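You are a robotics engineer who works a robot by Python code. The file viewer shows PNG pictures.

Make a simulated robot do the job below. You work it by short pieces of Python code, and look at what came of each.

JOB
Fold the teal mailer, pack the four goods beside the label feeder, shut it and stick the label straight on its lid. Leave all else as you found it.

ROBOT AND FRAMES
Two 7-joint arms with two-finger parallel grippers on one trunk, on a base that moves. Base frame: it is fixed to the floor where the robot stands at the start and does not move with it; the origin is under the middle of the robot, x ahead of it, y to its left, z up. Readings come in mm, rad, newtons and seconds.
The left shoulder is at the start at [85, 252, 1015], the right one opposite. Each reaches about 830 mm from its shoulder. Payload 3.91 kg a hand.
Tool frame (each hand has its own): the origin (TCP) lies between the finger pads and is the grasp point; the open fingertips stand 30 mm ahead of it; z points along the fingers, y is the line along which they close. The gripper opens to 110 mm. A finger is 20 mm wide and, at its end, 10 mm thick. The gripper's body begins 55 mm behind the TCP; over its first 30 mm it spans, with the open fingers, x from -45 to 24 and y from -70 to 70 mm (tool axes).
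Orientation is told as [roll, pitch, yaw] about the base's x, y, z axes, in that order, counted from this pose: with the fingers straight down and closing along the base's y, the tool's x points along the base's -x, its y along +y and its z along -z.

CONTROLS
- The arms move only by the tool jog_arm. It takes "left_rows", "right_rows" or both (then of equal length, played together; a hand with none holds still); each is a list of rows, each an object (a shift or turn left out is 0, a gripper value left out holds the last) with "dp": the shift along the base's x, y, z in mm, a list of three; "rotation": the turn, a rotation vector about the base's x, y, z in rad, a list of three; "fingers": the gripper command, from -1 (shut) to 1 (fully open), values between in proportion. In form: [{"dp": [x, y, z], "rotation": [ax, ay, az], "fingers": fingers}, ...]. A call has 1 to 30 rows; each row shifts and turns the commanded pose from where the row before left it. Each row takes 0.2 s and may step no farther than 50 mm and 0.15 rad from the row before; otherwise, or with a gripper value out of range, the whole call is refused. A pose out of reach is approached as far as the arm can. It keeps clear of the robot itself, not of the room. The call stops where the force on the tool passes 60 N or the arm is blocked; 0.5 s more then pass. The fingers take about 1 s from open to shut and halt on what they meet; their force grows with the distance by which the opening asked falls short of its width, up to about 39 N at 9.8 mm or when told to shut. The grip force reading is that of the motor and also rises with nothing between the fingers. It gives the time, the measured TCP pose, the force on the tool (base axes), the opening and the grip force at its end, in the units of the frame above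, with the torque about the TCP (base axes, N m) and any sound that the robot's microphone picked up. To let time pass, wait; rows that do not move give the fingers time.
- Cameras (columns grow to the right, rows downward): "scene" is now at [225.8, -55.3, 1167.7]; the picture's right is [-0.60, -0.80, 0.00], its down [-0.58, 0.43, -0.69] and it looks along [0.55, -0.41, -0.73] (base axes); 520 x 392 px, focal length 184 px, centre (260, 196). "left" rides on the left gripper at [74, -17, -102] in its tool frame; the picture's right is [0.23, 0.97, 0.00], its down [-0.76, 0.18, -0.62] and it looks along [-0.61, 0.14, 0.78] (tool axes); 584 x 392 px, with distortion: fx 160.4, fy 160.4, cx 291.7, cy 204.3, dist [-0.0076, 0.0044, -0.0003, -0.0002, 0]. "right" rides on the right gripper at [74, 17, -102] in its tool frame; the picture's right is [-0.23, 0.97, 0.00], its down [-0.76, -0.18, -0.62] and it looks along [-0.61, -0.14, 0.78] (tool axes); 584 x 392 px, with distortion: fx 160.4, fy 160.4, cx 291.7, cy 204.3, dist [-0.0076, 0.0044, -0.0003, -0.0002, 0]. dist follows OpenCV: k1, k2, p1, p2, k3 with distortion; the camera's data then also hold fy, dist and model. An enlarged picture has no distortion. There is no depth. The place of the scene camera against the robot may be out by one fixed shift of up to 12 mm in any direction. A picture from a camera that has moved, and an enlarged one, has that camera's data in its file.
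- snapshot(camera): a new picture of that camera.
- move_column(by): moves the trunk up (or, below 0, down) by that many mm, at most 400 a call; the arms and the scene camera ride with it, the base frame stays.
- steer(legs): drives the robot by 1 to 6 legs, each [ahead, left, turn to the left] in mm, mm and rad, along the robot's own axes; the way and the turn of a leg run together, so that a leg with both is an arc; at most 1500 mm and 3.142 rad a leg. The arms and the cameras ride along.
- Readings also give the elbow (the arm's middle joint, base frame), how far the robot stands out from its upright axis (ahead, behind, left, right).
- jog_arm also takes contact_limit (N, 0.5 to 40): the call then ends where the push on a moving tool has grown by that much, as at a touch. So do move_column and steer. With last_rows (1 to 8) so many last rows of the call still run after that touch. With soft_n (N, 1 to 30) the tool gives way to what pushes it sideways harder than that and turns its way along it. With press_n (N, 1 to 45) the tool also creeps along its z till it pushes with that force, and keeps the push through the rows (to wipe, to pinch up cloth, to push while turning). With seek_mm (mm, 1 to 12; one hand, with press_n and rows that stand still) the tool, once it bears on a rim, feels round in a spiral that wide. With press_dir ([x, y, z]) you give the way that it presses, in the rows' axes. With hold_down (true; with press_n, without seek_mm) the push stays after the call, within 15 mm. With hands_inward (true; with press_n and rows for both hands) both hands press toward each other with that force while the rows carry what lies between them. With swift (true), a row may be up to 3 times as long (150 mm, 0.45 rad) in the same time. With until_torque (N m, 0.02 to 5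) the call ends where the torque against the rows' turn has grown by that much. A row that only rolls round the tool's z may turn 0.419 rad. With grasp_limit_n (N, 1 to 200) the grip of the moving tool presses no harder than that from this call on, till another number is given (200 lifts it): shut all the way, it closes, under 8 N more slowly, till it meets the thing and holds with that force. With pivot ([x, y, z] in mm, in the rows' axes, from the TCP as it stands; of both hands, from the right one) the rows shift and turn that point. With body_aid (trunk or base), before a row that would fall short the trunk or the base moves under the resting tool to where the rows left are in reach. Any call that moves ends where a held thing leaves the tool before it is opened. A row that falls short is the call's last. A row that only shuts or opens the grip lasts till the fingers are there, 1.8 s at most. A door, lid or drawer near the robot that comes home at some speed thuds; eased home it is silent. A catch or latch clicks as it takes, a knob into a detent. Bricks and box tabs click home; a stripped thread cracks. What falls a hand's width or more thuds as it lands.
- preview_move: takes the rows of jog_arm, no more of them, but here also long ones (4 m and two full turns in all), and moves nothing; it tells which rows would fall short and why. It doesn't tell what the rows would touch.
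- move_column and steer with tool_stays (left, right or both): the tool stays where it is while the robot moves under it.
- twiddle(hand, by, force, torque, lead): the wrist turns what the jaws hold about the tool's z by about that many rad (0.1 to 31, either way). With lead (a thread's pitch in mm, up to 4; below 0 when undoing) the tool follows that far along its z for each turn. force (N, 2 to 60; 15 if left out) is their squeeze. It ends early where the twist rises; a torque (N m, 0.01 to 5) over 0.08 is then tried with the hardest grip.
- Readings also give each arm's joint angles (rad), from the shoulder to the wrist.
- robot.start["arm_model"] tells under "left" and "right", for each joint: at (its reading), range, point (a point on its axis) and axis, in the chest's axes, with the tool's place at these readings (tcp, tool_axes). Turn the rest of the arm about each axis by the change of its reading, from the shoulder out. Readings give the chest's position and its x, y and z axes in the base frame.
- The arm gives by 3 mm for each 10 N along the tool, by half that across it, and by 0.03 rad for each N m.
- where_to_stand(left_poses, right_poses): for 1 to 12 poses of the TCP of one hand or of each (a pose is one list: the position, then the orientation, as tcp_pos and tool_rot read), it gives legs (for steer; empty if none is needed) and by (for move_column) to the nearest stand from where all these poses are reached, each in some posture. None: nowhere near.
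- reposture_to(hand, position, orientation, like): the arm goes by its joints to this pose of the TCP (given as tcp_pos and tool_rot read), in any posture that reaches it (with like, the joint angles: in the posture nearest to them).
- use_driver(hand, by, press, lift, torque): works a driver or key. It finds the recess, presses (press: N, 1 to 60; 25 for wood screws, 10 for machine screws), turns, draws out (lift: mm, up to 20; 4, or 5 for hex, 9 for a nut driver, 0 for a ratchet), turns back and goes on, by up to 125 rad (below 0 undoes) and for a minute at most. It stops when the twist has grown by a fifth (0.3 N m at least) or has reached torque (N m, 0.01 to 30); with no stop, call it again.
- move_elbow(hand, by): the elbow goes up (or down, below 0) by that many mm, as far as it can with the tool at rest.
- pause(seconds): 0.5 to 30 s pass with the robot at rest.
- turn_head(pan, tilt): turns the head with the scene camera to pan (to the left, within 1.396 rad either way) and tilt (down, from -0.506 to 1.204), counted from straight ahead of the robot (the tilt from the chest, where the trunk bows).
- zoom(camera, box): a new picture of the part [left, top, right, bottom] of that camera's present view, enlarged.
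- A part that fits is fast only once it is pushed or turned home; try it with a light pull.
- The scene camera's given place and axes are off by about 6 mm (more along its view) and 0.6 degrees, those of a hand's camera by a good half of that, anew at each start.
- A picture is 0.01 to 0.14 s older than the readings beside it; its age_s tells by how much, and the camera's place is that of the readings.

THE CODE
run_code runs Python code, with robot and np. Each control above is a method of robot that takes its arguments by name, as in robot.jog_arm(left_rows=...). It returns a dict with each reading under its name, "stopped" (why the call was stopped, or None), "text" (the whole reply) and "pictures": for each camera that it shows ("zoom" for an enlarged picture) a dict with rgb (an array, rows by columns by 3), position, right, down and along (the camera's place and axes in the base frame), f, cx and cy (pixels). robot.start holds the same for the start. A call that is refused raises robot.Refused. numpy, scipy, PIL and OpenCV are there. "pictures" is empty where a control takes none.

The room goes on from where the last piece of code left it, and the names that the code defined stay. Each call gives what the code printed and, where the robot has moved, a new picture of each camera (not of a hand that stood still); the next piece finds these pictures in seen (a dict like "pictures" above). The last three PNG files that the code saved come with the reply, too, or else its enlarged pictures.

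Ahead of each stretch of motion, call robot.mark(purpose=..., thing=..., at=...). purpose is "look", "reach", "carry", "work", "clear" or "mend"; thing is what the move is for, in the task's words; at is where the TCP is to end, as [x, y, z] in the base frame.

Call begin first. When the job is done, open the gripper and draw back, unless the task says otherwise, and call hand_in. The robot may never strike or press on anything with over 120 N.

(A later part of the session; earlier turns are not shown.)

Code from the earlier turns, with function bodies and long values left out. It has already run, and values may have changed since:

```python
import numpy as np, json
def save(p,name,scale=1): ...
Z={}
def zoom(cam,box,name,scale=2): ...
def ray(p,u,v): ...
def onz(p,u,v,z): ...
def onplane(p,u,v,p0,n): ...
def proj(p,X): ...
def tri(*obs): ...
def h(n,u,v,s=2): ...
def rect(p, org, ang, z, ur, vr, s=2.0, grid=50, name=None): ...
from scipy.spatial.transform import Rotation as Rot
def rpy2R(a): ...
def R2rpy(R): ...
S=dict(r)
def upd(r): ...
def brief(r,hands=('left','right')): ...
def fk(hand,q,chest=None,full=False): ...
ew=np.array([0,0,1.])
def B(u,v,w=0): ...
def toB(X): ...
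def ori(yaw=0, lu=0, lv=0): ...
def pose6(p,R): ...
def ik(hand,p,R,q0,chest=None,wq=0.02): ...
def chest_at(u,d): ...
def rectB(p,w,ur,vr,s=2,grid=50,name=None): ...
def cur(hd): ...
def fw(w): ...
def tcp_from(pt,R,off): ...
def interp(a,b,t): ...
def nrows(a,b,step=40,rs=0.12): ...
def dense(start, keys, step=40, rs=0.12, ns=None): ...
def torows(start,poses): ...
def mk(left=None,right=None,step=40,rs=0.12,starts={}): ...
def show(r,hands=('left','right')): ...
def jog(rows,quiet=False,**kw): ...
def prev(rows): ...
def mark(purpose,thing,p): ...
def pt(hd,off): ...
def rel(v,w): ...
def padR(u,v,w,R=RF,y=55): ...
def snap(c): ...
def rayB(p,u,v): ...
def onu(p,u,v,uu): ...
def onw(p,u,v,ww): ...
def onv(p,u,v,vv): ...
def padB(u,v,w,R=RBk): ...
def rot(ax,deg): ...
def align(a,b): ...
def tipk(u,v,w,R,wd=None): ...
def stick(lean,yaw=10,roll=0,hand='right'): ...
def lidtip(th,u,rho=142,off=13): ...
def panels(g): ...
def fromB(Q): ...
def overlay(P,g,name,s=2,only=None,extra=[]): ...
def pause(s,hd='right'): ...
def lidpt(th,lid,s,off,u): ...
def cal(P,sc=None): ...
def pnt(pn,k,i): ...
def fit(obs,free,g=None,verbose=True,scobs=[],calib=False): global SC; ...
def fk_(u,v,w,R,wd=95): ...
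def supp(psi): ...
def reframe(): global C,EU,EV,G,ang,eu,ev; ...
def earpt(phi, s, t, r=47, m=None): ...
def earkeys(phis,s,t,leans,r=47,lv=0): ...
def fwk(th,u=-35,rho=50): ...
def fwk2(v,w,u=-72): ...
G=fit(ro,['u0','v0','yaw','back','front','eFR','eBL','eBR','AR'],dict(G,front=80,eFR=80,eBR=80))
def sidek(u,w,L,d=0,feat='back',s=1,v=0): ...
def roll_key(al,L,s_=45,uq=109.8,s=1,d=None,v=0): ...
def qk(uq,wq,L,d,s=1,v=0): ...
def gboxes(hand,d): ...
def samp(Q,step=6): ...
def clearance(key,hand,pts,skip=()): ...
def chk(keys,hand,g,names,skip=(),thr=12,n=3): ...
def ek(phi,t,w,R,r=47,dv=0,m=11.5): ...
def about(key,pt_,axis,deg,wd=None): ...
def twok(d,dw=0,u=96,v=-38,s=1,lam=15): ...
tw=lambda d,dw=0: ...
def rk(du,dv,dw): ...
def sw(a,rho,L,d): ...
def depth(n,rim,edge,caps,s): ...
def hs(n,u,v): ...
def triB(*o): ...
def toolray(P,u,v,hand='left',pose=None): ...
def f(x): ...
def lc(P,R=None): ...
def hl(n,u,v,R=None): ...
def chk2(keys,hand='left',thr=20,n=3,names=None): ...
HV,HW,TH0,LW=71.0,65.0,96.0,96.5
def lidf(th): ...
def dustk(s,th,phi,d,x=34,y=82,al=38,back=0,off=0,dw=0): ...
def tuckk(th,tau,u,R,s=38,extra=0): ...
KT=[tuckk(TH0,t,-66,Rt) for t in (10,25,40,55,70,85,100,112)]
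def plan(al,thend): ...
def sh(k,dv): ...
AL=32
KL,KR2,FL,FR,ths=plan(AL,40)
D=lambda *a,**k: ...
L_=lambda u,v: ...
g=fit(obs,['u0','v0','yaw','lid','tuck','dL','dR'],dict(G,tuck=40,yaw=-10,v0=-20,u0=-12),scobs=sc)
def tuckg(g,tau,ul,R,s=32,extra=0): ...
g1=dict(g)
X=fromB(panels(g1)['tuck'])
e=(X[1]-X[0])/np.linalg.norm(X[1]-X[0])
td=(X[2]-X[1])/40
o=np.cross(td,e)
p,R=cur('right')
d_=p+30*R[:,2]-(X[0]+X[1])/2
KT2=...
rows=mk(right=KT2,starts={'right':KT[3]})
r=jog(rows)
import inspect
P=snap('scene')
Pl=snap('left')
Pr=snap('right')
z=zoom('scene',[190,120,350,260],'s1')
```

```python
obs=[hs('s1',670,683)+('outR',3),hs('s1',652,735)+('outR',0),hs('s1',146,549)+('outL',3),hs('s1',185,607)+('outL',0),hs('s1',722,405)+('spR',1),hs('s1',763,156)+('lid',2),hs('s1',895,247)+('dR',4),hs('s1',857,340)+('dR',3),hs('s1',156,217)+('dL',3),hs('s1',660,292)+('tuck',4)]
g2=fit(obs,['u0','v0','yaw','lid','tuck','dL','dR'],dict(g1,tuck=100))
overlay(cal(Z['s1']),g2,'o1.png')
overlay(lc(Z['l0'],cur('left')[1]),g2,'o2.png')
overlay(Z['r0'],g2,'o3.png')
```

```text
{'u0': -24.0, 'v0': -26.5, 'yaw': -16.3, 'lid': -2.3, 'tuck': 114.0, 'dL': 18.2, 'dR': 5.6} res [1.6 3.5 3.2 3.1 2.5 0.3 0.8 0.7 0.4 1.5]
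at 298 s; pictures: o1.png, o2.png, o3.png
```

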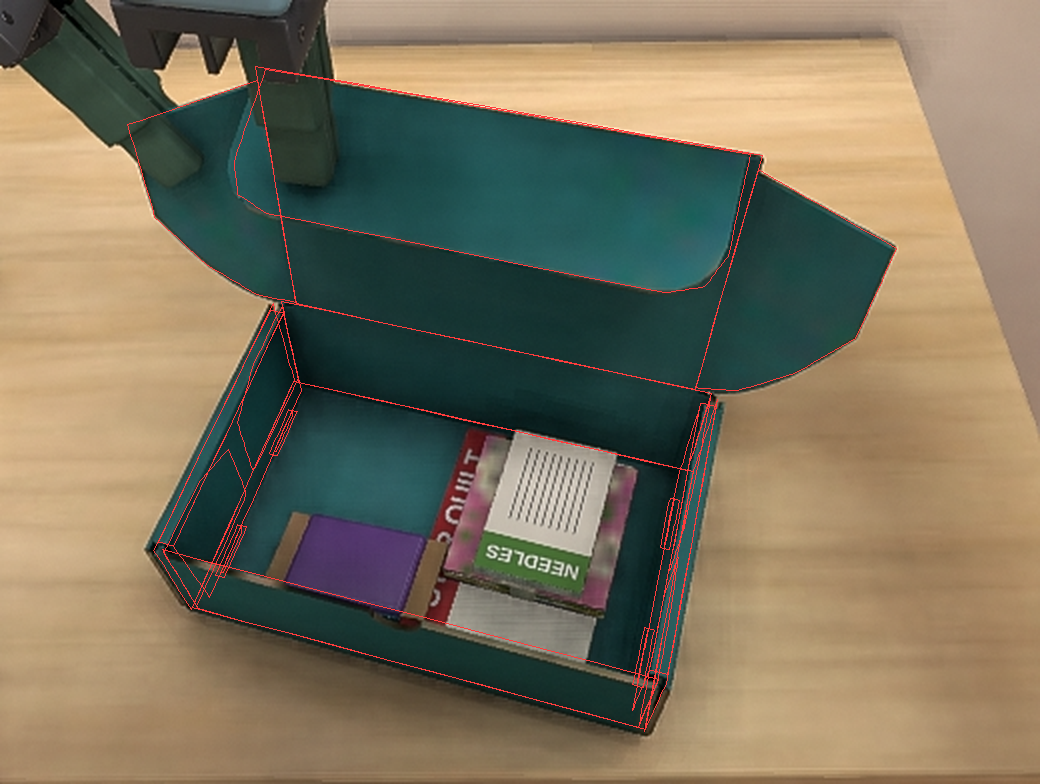

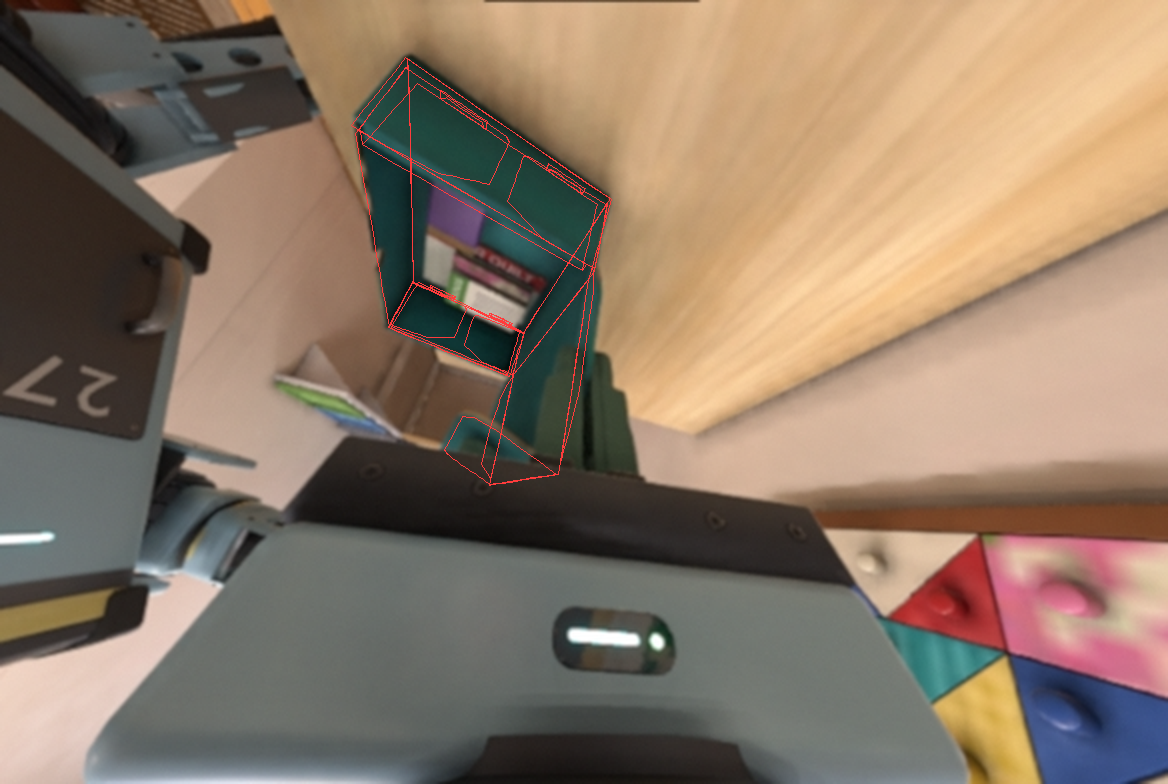

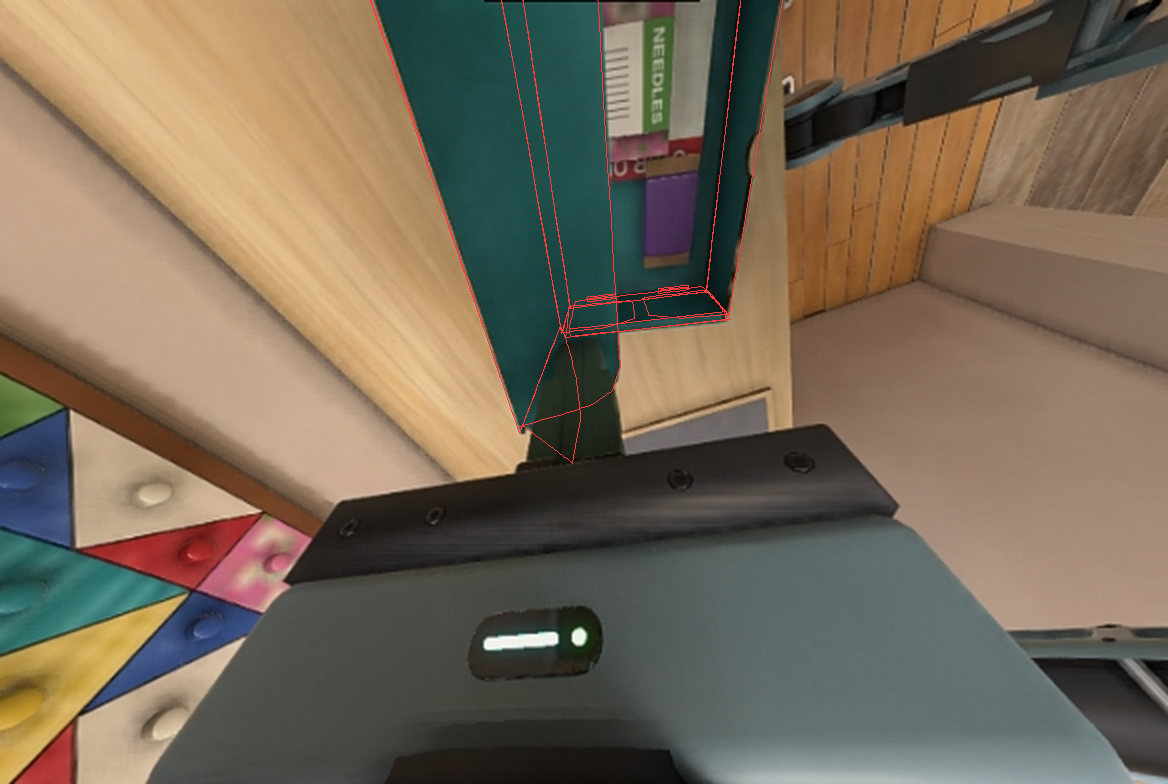

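```python
def tf(k,g):
    Q=rot(ew,g['yaw']); 
    return (B(g['u0'],g['v0'],0)+Q@(k[0]-B(0,0,0)),Q@k[1],k[2])
def tipof(k): return toB(k[0]+30*k[1][:,2]).round(1)
for ph in (14,16,18,20):
    k=tf(D(-1,TH0,ph,0),g2); print(ph,tipof(k),np.degrees(Rot.from_matrix(k[1]@KL[-1][1].T).as_rotvec()).round(1))
print(tipof(KL[-1]), tipof(KT2[-1]), AL)
Rk=KT2[-1][1]
for ul in (-70,-65,-60): print(ul,tipof(tuckg(g2,114,ul,Rk,s=38)))
print(S['left_joints'] if 'left_joints' in S else [k for k in S])
```

```text
14 [-128.2   78.6  149.4] [ 1.4 -0.5 -2.4]
16 [-128.2   77.4  149.5] [ 1.5 -0.6 -0.4]
18 [-128.2   76.2  149.6] [ 1.7 -0.7  1.6]
20 [-128.1   75.   149.8] [ 1.9 -0.8  3.6]
[-130.5   79.8  148.5] [-72.9  31.1 181.5] 32
-70 [-78.2  37.7 185.7]
-65 [-73.4  36.3 185.7]
-60 [-68.6  34.9 185.7]
['stopped', 'text', 'time_s', 'left_tcp_pos', 'left_tool_rot', 'left_force', 'left_ft_torque', 'left_width', 'left_grip_force', 'left_joint angles', 'left_elbow', 'right_tcp_pos', 'right_tool_rot', 'right_force', 'right_ft_torque', 'right_width', 'right_grip_force', 'right_joint angles', 'right_elbow', 'trunk travel left (down, up)', 'robot x, y, heading', 'stands out', 'chest position', 'chest axes', 'head pan, tilt', 'pictures', "left joints allow a turn about the tool's z of", 'stopped in row 7 (left hand)', 'left_mean force', 'left_still pressing with', 'right_mean force', "right joints allow a turn about the tool's z of", 'stopped in row 9 (right hand)', 'stopped in row 5 (right hand)', 'stopped in row 7 (right hand)', 'stopped in row 5 (left hand)', 'stopped in row 10 (right hand)', 'stopped in row 4 (right hand)', 'right_still pressing with', 'heard', 'stopped in row 4 (left hand)', 'stopped in row 3 (left hand)']
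at 298 s; pictures: none, as the robot has not moved
```

```python
KR3=[tuckg(g2,88,-62,Rk,s=38,extra=5),tuckg(g2,58,-38,tf(tipk(0,0,0,ori(92,15,0)),g2)[1],s=38,extra=22),tf(tipk(90,66,262,ori(90,22,0),20),g2),tf(tipk(160,82,228,ori(90,32,0),34),g2),tf(D(1,TH0,5.6,34,back=45),g2)]
for k in KR3: print(tipof(k))
for ta in (45,60):
    print('tuck',ta); chk(KR3[1:]+[tf(D(1,TH0,5.6,24),g2)],'right',dict(g2,tuck=ta),['tuck','lid','dR'],thr=14)
rows=mk(right=KR3,step=40,starts={'right':KT2[-1]}); prev(rows)
```

```text
[-70.2  36.4 206.2]
[-40.   54.  240.9]
[ 80.9  11.6 262. ]
[152.6   7.3 228. ]
[145.8   5.3 187.1]
tuck 45
1 [ 81.  12. 262.] {'tuck': (7.8, 'f+')}
tuck 60
{'right_rows': 13} every row is in reach
at 298 s; pictures: scene
```

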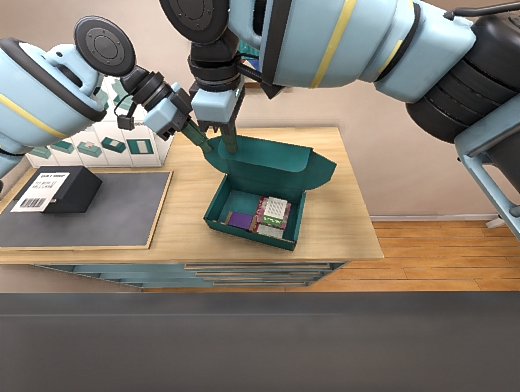

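```python
mark('reach','right dust flap of the mailer',tf(D(1,TH0,5.6,24),g2)[0])
r=jog(rows)
z=zoom('scene',[190,110,360,260],'s2')
```

```text
t 300.9 stopped: None {}
  right tcpB [162.    4.2 212.4] tipB [146.6   7.5 186.9] F_uvw [-0.2 -0.4 -0.7] T [-0.01  0.01 -0.01] w 33.9 g 0.2 q [ 1.73  0.99 -1.06  2.12  1.75 -1.36 -0.06]
  TEXT: ["right joints allow a turn about the tool's z of: [2.967, -2.967]"]
at 301 s; pictures: scene, right, s2.png
```

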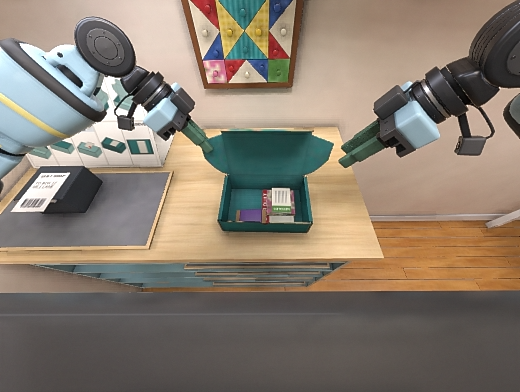

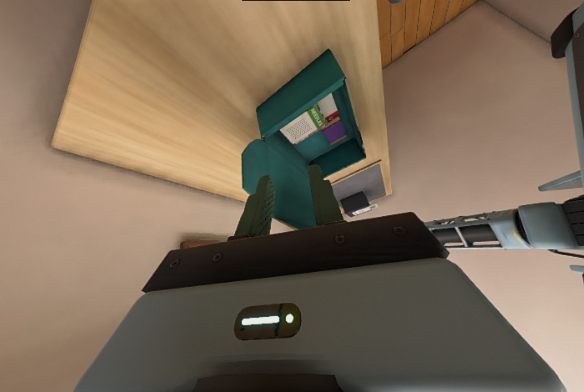

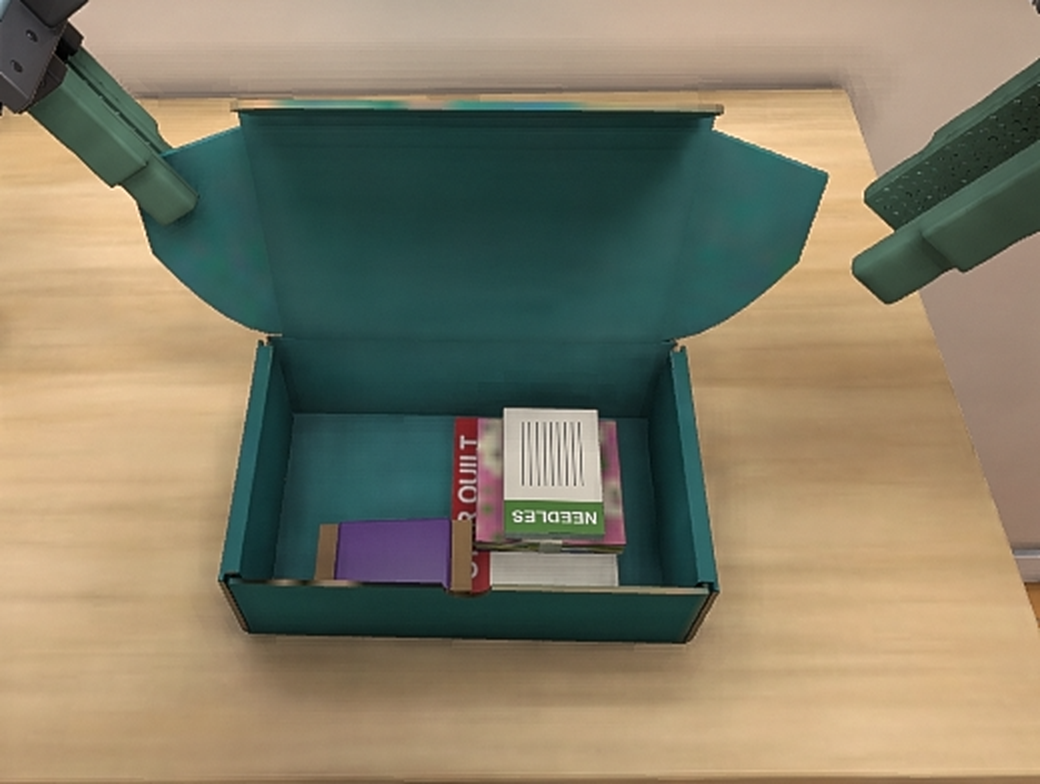

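```python
Z['r1']=seen['right']
obs=[hs('s2',718,588)+('outR',3),hs('s2',695,640)+('outR',0),hs('s2',220,579)+('outL',3),hs('s2',243,631)+('outL',0),hs('s2',686,348)+('spR',1),hs('s2',258,345)+('spL',1),hs('s2',828,174)+('dR',4),hs('s2',798,261)+('dR',3),hs('s2',153,252)+('dL',3),hs('s2',716,113)+('lid',2),hs('s2',238,111)+('lid',3)]
g3=fit(obs,['u0','v0','yaw','lid','dL','dR'],dict(g2,tuck=50))
for ta in (30,35,40,45,50,55):
    X=fromB(panels(dict(g3,tuck=ta))['tuck'][4]); print(ta,(proj(cal(Z['s2']),X[None])*2).round(0))
overlay(cal(Z['s2']),dict(g3,tuck=45),'o1.png')
z=zoom('right',[220,30,390,230],'r2')
overlay(Z['r2'],dict(g3,tuck=45),'o2.png')
print(pt('left',[0,0,30]))
```

```text
{'u0': -3.2, 'v0': -4.3, 'yaw': -2.2, 'lid': -2.4, 'dL': 1.4, 'dR': 4.5} res [1.9 4.8 2.2 4.5 2.1 2.5 0.8 0.4 0.2 2.1 0.9]
30 [[685.  33.]]
35 [[685.  47.]]
40 [[685.  61.]]
45 [[685.  76.]]
50 [[684.  91.]]
55 [[683. 107.]]
[-130.4   79.4  149.9]
at 301 s; pictures: o1.png, r2.png, o2.png
```

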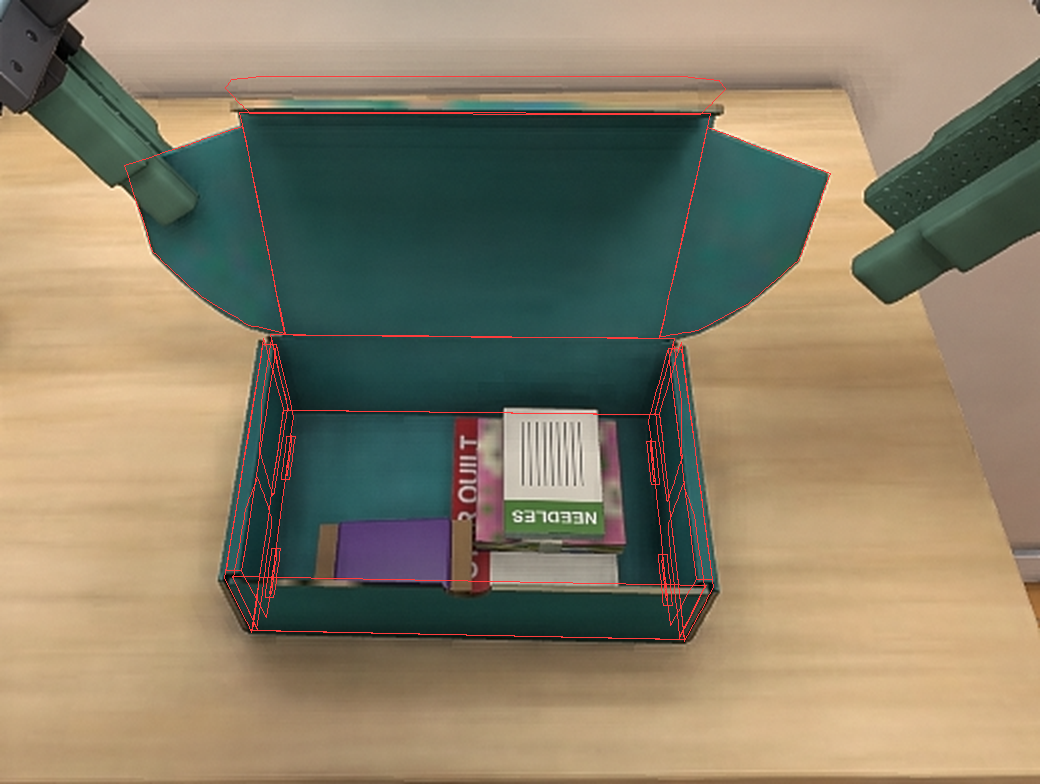

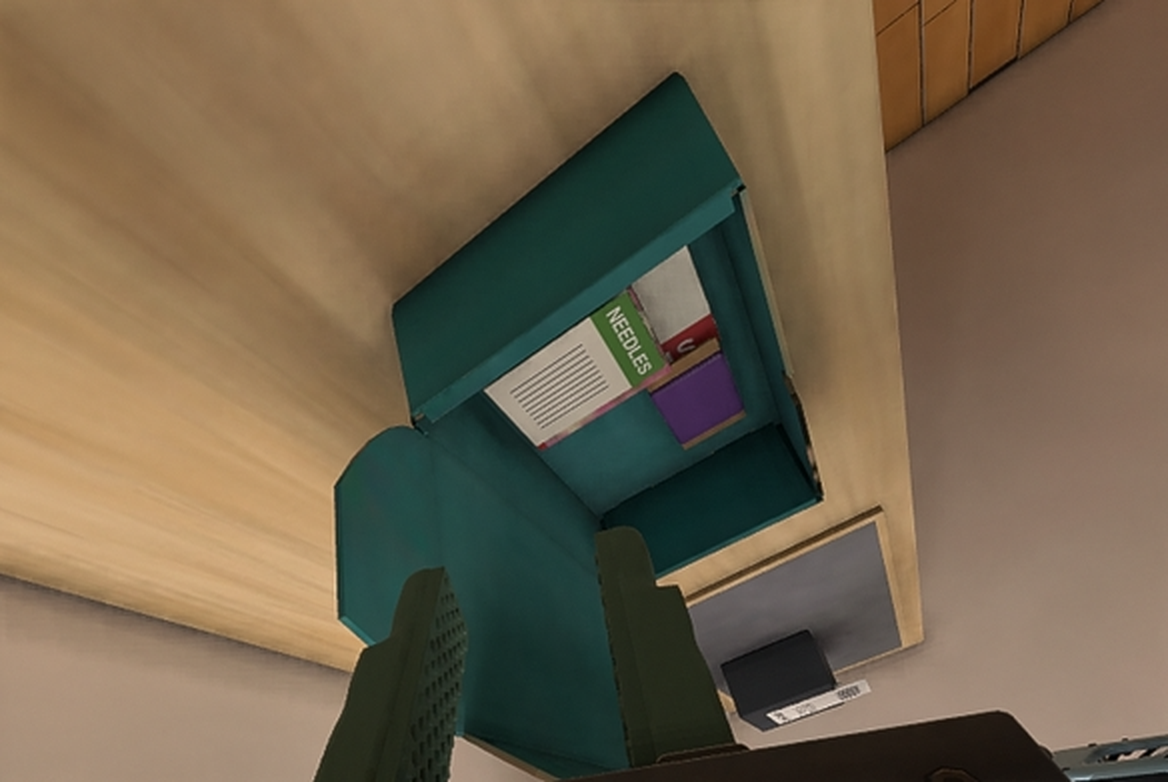

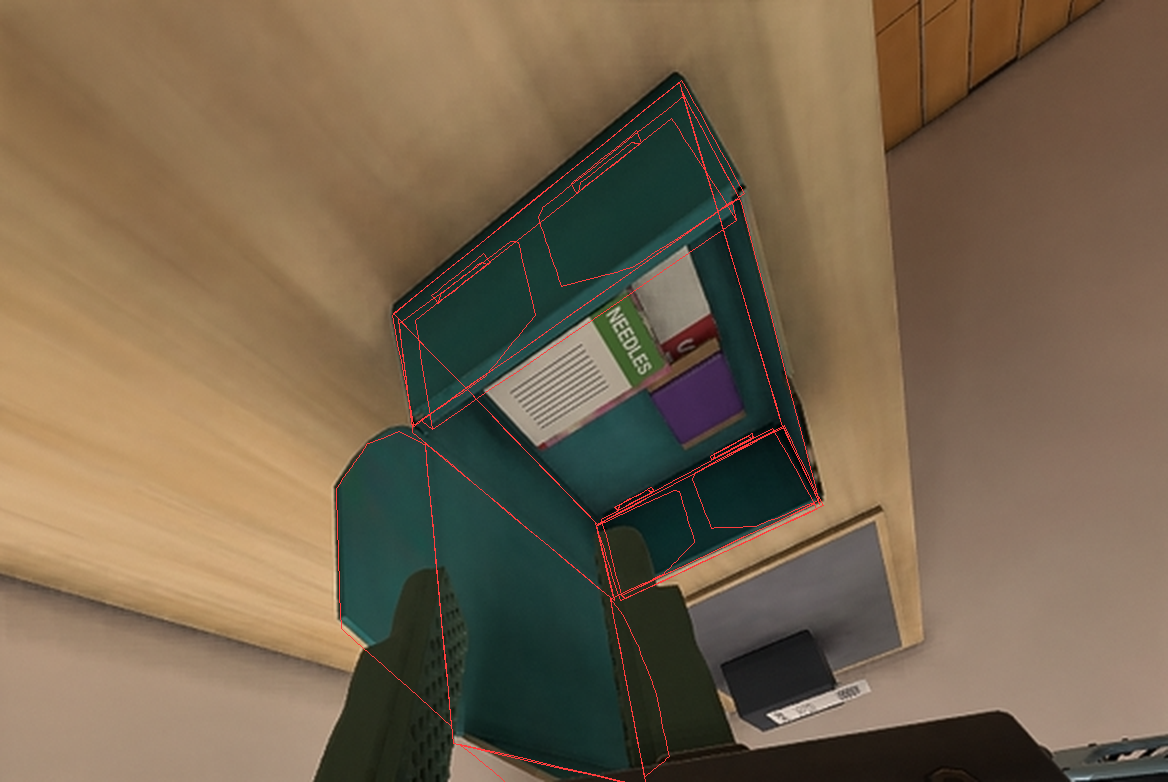

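```python
g3=dict(g3,tuck=55)
KR4=[tf(D(1,TH0,4.5,34,back=48,off=8),g3),tf(D(1,TH0,4.5,32,back=25),g3),tf(D(1,TH0,4.5,24),g3)]
for k in KR4: print(tipof(k))
chk([KR3[-1]]+KR4,'right',g3,['tuck','lid','dR'],thr=14,n=6)
rows=mk(right=KR4,step=25,starts={'right':KR3[-1]}); prev(rows)
mark('reach','right dust flap of the mailer',KR4[-1][0])
r=jog(rows)
z=zoom('right',[220,100,390,260],'r3')
```

```text
[154.6  61.2 190.3]
[143.3  68.4 170. ]
[130.1  67.8 148.8]
{'right_rows': 5} every row is in reach
t 302.4 stopped: None {}
  right tcpB [147.4  69.5 173.4] tipB [131.4  68.8 148. ] F_uvw [-0.7 -0.3  0.1] T [-0.02 -0.03 -0.03] w 23.6 g 0.1 q [ 1.7   0.8  -1.11  1.78  1.78 -1.42 -0.51]
  TEXT: ["right joints allow a turn about the tool's z of: [3.491, -2.443]"]
at 302 s; pictures: scene, right, r3.png
```

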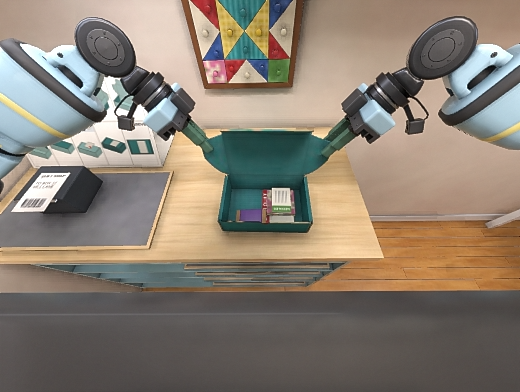

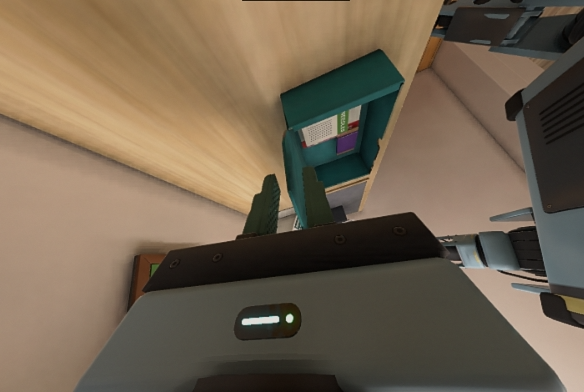

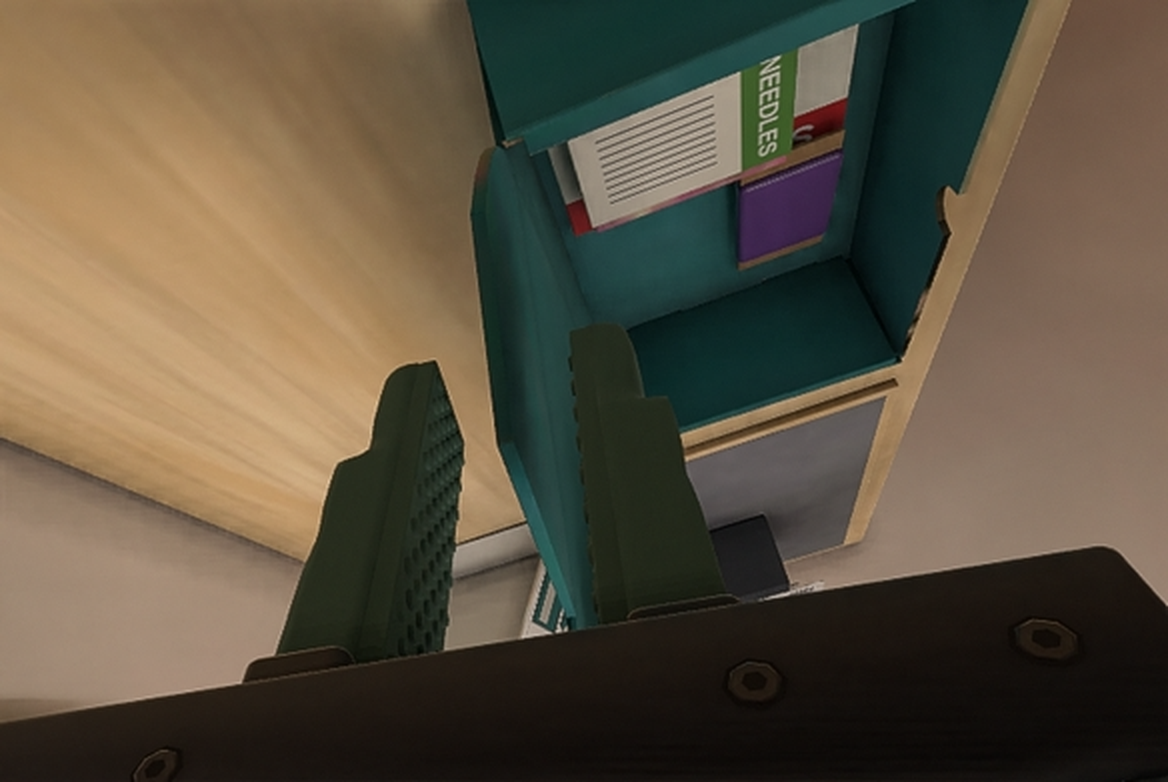

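```python
def gmix(t,v_end): return dict(g3,u0=g3['u0']*(1-t),v0=g3['v0']*(1-t)+v_end*t,yaw=g3['yaw']*(1-t))
VA=35; VB=70
ts=np.linspace(0,1,8)[1:]
FLa=[tf(D(-1,TH0,2.2+(95-2.2)*t,0),gmix(t,VA)) for t in ts]
FRa=[tf(D(1,TH0,4.5+(95-4.5)*t,0),gmix(t,VA)) for t in ts]
tb=np.linspace(0,1,9)[1:]
FLb=[sh(D(-1,TH0+(40-TH0)*t,95,0),VA+(VB-VA)*t) for t in tb]
FRb=[sh(D(1,TH0+(40-TH0)*t,95,0),VA+(VB-VA)*t) for t in tb]
kR0=(KR4[-1][0],KR4[-1][1],0)
rows=mk(left=FLa+FLb,right=FRa+FRb,step=40,rs=0.14,starts={'left':KL[-1],'right':kR0}); prev(rows)
def gth(th,v0,**k): return dict(G,u0=0,v0=v0,yaw=0,lid=180-86.5-th,**k)
print(panels(gth(40,70))['lid'].round(1))
for t,kl,kr in zip(tb,FLb,FRb):
    g=gth(TH0+(40-TH0)*t,VA+(VB-VA)*t,tuck=55,dL=95,dR=95)
    chk([kl,kl],'left',g,['tuck','front','outL','spL','lid'],thr=14,n=1); chk([kr,kr],'right',g,['tuck','front','outR','spR','lid'],thr=14,n=1)
for t,kl,kr in zip(ts,FLa,FRa):
    g=dict(gmix(t,VA),tuck=55)
    chk([kl,kl],'left',g,['tuck'],thr=14,n=1); chk([kr,kr],'right',g,['tuck'],thr=14,n=1)
print(gboxes('right',0))
for kk,(lo,hi) in gboxes('right',0).items():
    cs=np.array([[a,b,c] for a in (lo[0],hi[0]) for b in (lo[1],hi[1]) for c in (lo[2],hi[2])]); k=FRb[-1]
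    Q=toB(k[0]+cs@k[1].T); print(kk,Q.min(0).round(0),Q.max(0).round(0))
```

```text
{'left_rows': 22, 'right_rows': 22} every row is in reach
[[-96.8 140.9  64.9]
 [ 96.8 140.9  64.9]
 [ 96.8  41.7 148.1]
 [-96.8  41.7 148.1]]
1 [-94.  75. 148.] {'tuck': (8.2, 'body')}
1 [ 94.  75. 148.] {'tuck': (8.2, 'body')}
1 [-94.  70. 143.] {'tuck': (8.2, 'body')}
1 [ 94.  70. 143.] {'tuck': (8.2, 'body')}
1 [-94.  65. 137.] {'tuck': (8.2, 'body')}
1 [ 94.  65. 137.] {'tuck': (8.2, 'body')}
1 [-94.  61. 130.] {'tuck': (8.2, 'body')}
1 [ 94.  61. 130.] {'tuck': (8.2, 'body')}
1 [-94.  58. 122.] {'tuck': (8.1, 'body')}
1 [ 94.  58. 122.] {'tuck': (8.1, 'body')}
1 [-94.  55. 113.] {'tuck': (8.1, 'body')}
1 [ 94.  55. 113.] {'tuck': (8.1, 'body')}
1 [-94.  55. 103.] {'tuck': (8.1, 'body')}
1 [ 94.  55. 103.] {'tuck': (8.1, 'body')}
1 [-94.  55.  93.] {'tuck': (8.1, 'body')}
1 [94. 55. 93.] {'tuck': (8.1, 'body')}
1 [-102.   76.  152.] {'tuck': (13.4, 'body')}
1 [101.  75. 152.] {'tuck': (13.3, 'body')}
1 [-94.  81. 152.] {'tuck': (8.1, 'body')}
1 [ 94.  81. 152.] {'tuck': (8.1, 'body')}
{'f+': ([-10, 0.0, -10], [10, 10.0, 30]), 'f-': ([-10, -10.0, -10], [10, 0.0, 30]), 'F+': ([-12, 0.0, -55], [12, 15.0, -10]), 'F-': ([-12, -15.0, -55], [12, 0.0, -10]), 'body': ([-45, -70, -85], [24, 70, -55]), 'rear': ([-48, -60, -130], [32, 60, -85]), 'wrist': ([-48, -48, -240], [48, 48, -130]), 'cam': ([54, -3, -125], [96, 37, -82])}
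f+ [81. 14. 83.] [ 94.  57. 109.]
f- [91. 13. 83.] [104.  56. 109.]
F+ [ 74. -31.  87.] [ 93.  18. 118.]
F- [ 89. -32.  86.] [108.  17. 117.]
body [ 17. -66.  77.] [163. -19. 158.]
rear [  24. -111.   74.] [152. -49. 167.]
wrist [  30. -221.   65.] [138. -94. 182.]
cam [  42. -112.   14.] [ 87. -61.  64.]
at 302 s; pictures: scene
```

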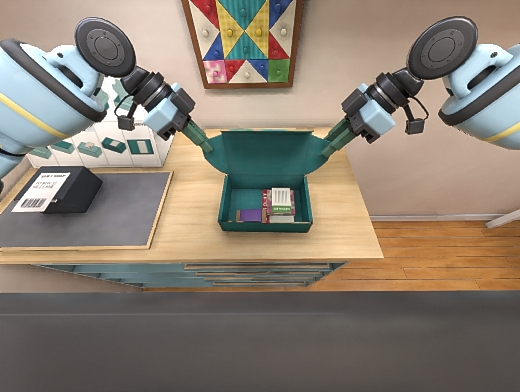

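```python
mark('work','dust flaps of the mailer: pinch and fold in',FRa[-1][0])
r=jog({'right_rows':[{'fingers':-1}]})
rows=mk(left=FLa,right=FRa,step=40,rs=0.125,starts={'left':KL[-1],'right':kR0})
if r['right_width']>0.3 or True:
    r=jog(rows)
z=zoom('scene',[190,100,350,250],'s3')
```

```text
t 302.9 stopped: None {}
  right tcpB [147.4  69.3 173.5] tipB [131.5  68.6 148.1] F_uvw [-0.5 -0.2 -0.1] T [-0.09  0.07  0.03] w 2.2 g 39.4 q [ 1.7   0.8  -1.11  1.78  1.78 -1.42 -0.51]
  TEXT: ['left_mean force: [0.32, 0.33, 0.38]', 'right_mean force: [-0.08, -0.32, 0.05]', "right joints allow a turn about the tool's z of: [3.491, -2.443]"]
t 306.2 stopped: None {}
  left tcpB [-93.7  67.2 178.5] tipB [-95.   80.3 151.5] F_uvw [ 0.7 -0.2 -0.6] T [-0.    0.01 -0.13] w 2.0 g 39.1 q [ 1.87  0.46 -1.32  1.99  1.08 -1.79  1.5 ]
  right tcpB [ 91.5  69.8 176.7] tipB [ 92.7  83.  149.8] F_uvw [-1.1  0.8 -0.6] T [0.03 0.03 0.09] w 2.1 g 38.9 q [ 1.85  0.51 -1.3   2.01  1.08 -1.78  1.44]
  TEXT: ["left joints allow a turn about the tool's z of: [4.712, -1.571]", "right joints allow a turn about the tool's z of: [1.571, -4.538]"]
at 306 s; pictures: scene, right, left, s3.png
```

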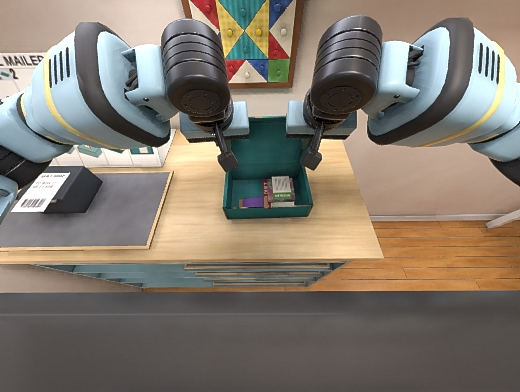

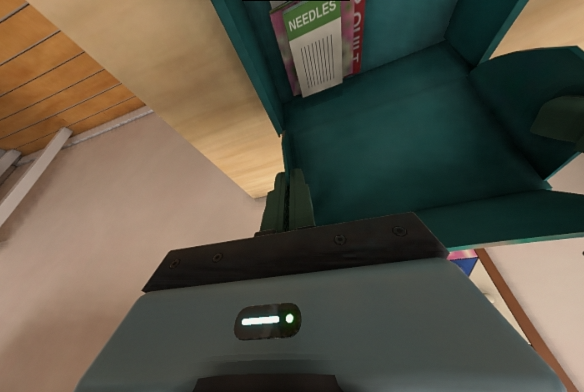

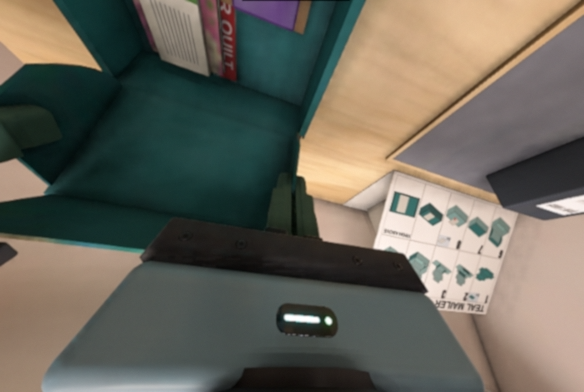

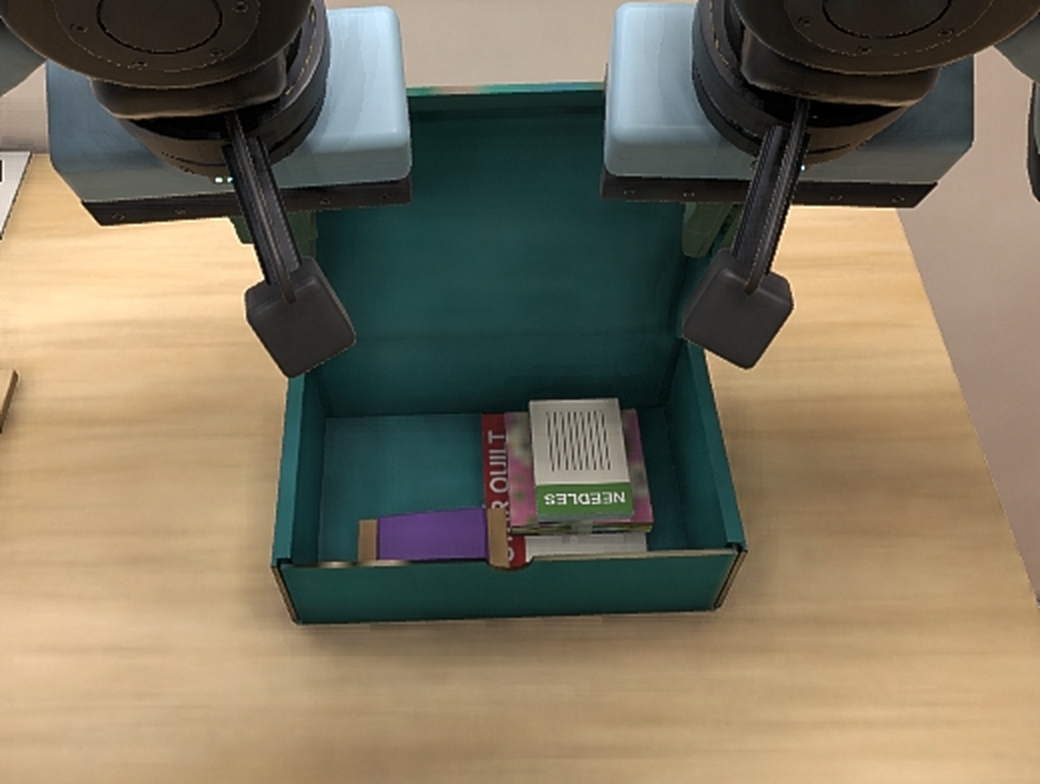

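```python
obs=[hs('s3',747,551)+('outR',3),hs('s3',722,607)+('outR',0),hs('s3',273,566)+('outL',3),hs('s3',293,621)+('outL',0)]
g4=fit(obs,['u0','v0','yaw'],dict(g3,dL=95,dR=95))
zoom('right',[215,60,345,200],'r4'); zoom('left',[240,60,370,200],'l4')
overlay(cal(Z['s3']),g4,'o1.png')
```

```text
{'u0': 1.3, 'v0': 35.4, 'yaw': 0.9} res [2.2 4.  2.1 3.9]
at 306 s; pictures: r4.png, l4.png, o1.png
```

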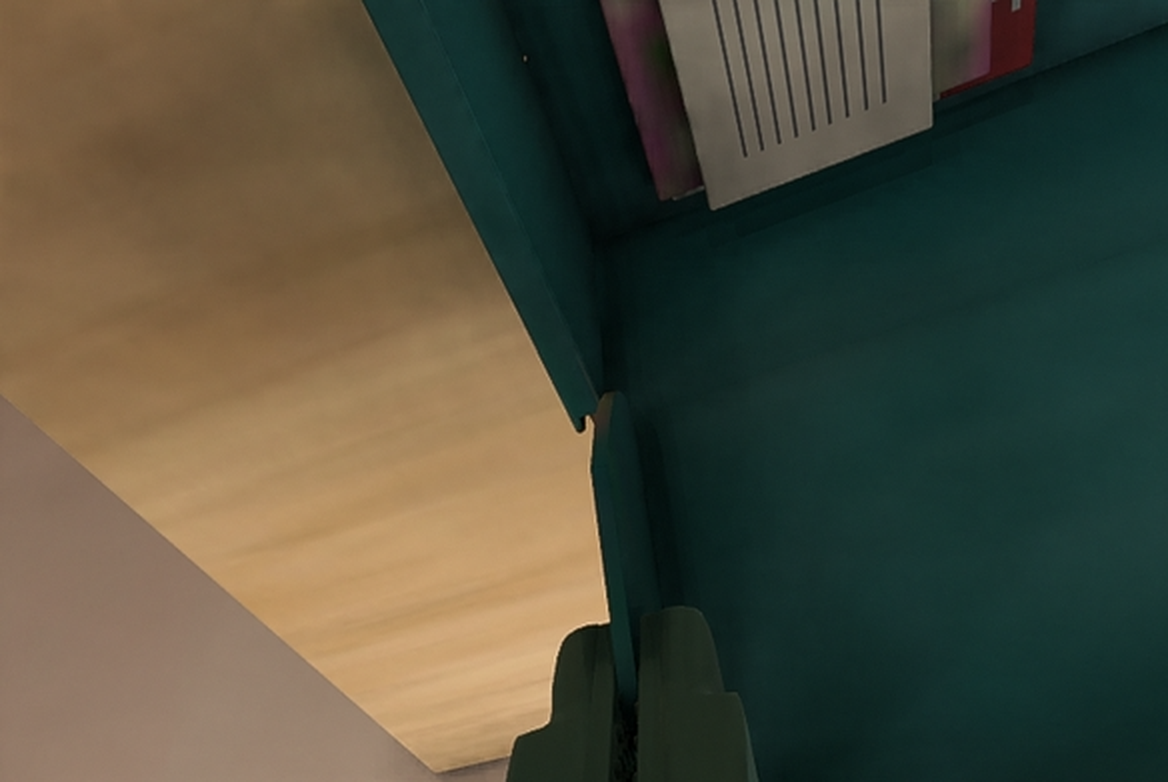

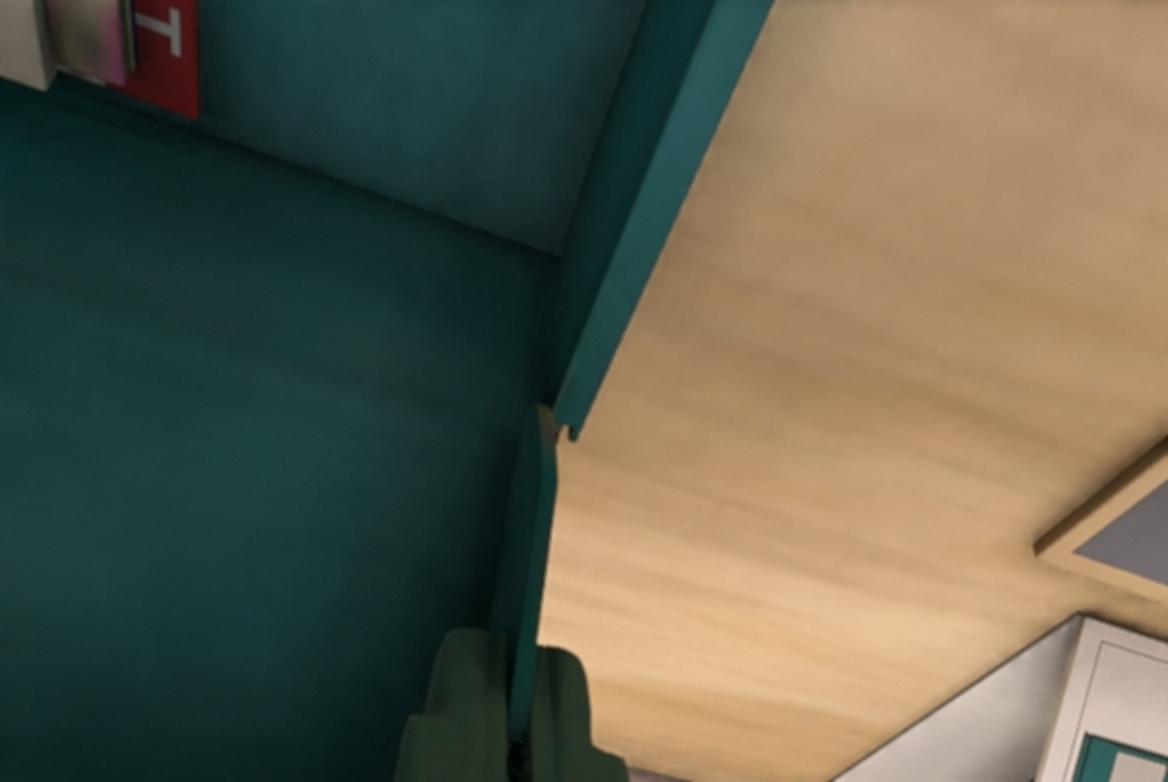

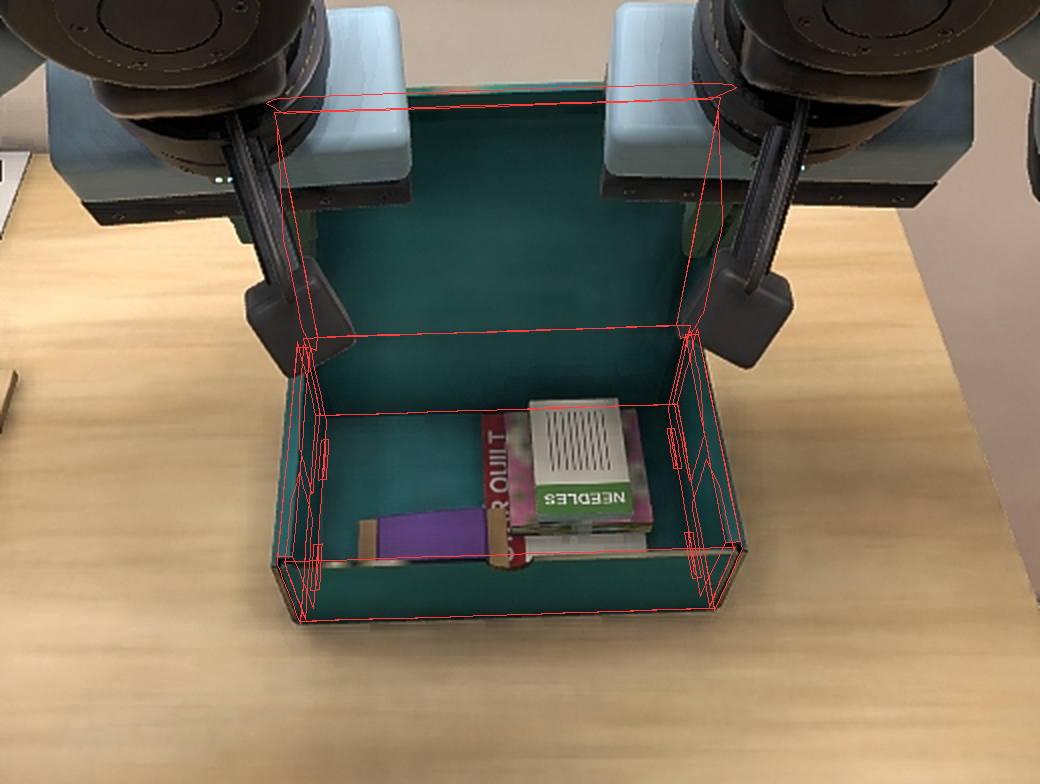

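```python
mark('work','lid of the mailer: swing down with the dust flaps inside',FRb[-1][0])
rows=mk(left=FLb,right=FRb,step=40,rs=0.13,starts={'left':FLa[-1],'right':FRa[-1]}); print(len(rows['left_rows']))
r=jog(rows,contact_limit=12)
z=zoom('scene',[190,100,350,250],'s4')
```

```text
8
t 310.4 stopped: None {}
  left tcpB [-92.2  25.5  98.3] tipB [-93.7  55.1  94.1] F_uvw [ 1.3 -0.4  1.6] T [-0.1   0.13 -0.03] w 2.0 g 39.1 q [ 1.72  0.39 -2.02  2.24 -0.28 -1.97  1.97]
  right tcpB [93.4 26.1 96.6] tipB [94.6 55.7 92.4] F_uvw [-1.1  0.2 -0.6] T [ 0.06 -0.03  0.18] w 2.1 g 38.9 q [ 1.65  0.5  -1.96  2.27 -0.38 -1.89  1.9 ]
  TEXT: ["left joints allow a turn about the tool's z of: [5.76, -2.269]", "right joints allow a turn about the tool's z of: [2.269, -5.76]"]
at 310 s; pictures: scene, right, left, s4.png
```

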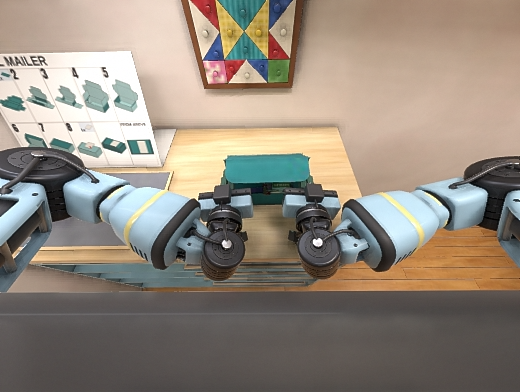

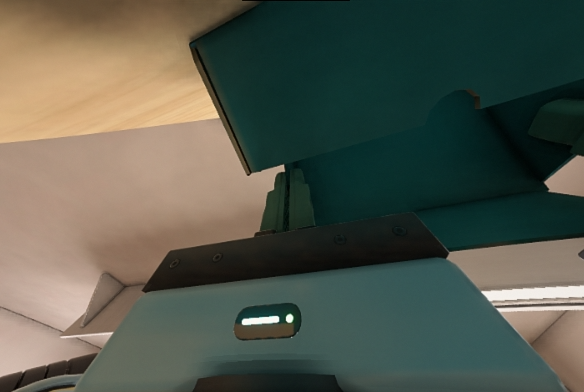

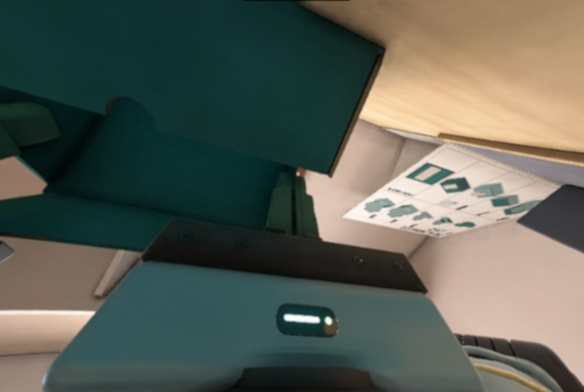

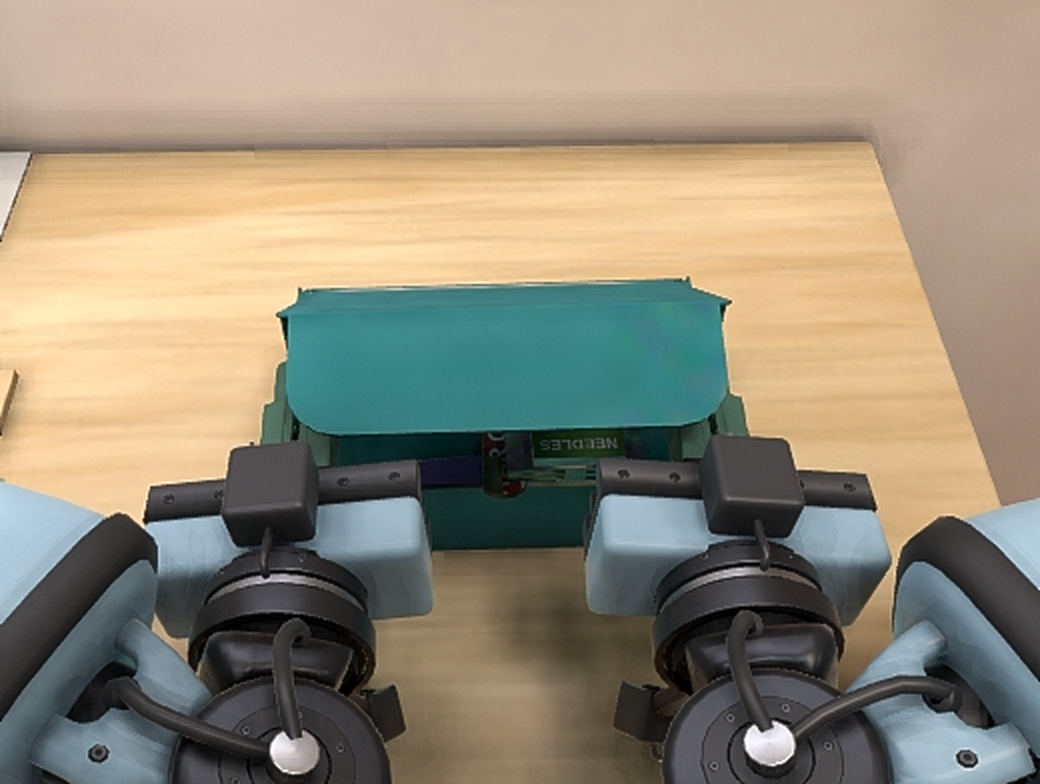

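```python
Z['r5']=seen['right']; Z['l5']=seen['left']
def h1(n,u,v): return (Z[n],u,v)
Pl=lc(Z['l5'],cur('left')[1])
obs=[hs('s4',732,301)+('lid',2),hs('s4',276,316)+('lid',3),hs('s4',688,280)+('back',2),hs('s4',301,291)+('back',3),hs('s4',678,423)+('tuck',4),hs('s4',342,434)+('tuck',5),
     (Z['r5'],247,175,'outR',3),(Z['r5'],190,45,'outR',0),(Pl,333,176,'outL',3),(Pl,385,49,'outL',0)]
g5=fit(obs,['u0','v0','yaw','lid','tuck','back'],gth(40,70,tuck=55,dL=95,dR=95))
overlay(cal(Z['s4']),g5,'o1.png'); overlay(Z['r5'],g5,'o2.png'); overlay(Pl,g5,'o3.png')
pn=panels(g5); print(pn['lid'].round(1),pn['tuck'].round(1),pn['front'].round(1))
```

```text
{'u0': 0.9, 'v0': 76.0, 'yaw': 0.8, 'lid': 46.4, 'tuck': 62.2, 'back': 92.0} res [2.2 2.6 3.7 3.9 3.9 4.5 1.5 1.6 3.8 0.7]
[[-96.8 139.4  65. ]
 [ 96.8 142.1  65. ]
 [ 98.1  45.3 150.9]
 [-95.4  42.6 150.9]] [[-91.3  43.  150.6]
 [ 94.   45.6 150.6]
 [ 94.6   8.2 136.5]
 [ 89.   -4.1 132. ]
 [ 76.1  -8.9 130.2]
 [-71.9 -11.  130.2]
 [-85.   -6.5 132. ]
 [-90.8   5.6 136.5]] [[-102.7    7.5    1. ]
 [ 106.3   10.5    1. ]
 [ 106.3   10.8   64.7]
 [-102.7    7.9   64.7]]
at 310 s; pictures: o1.png, o2.png, o3.png
```

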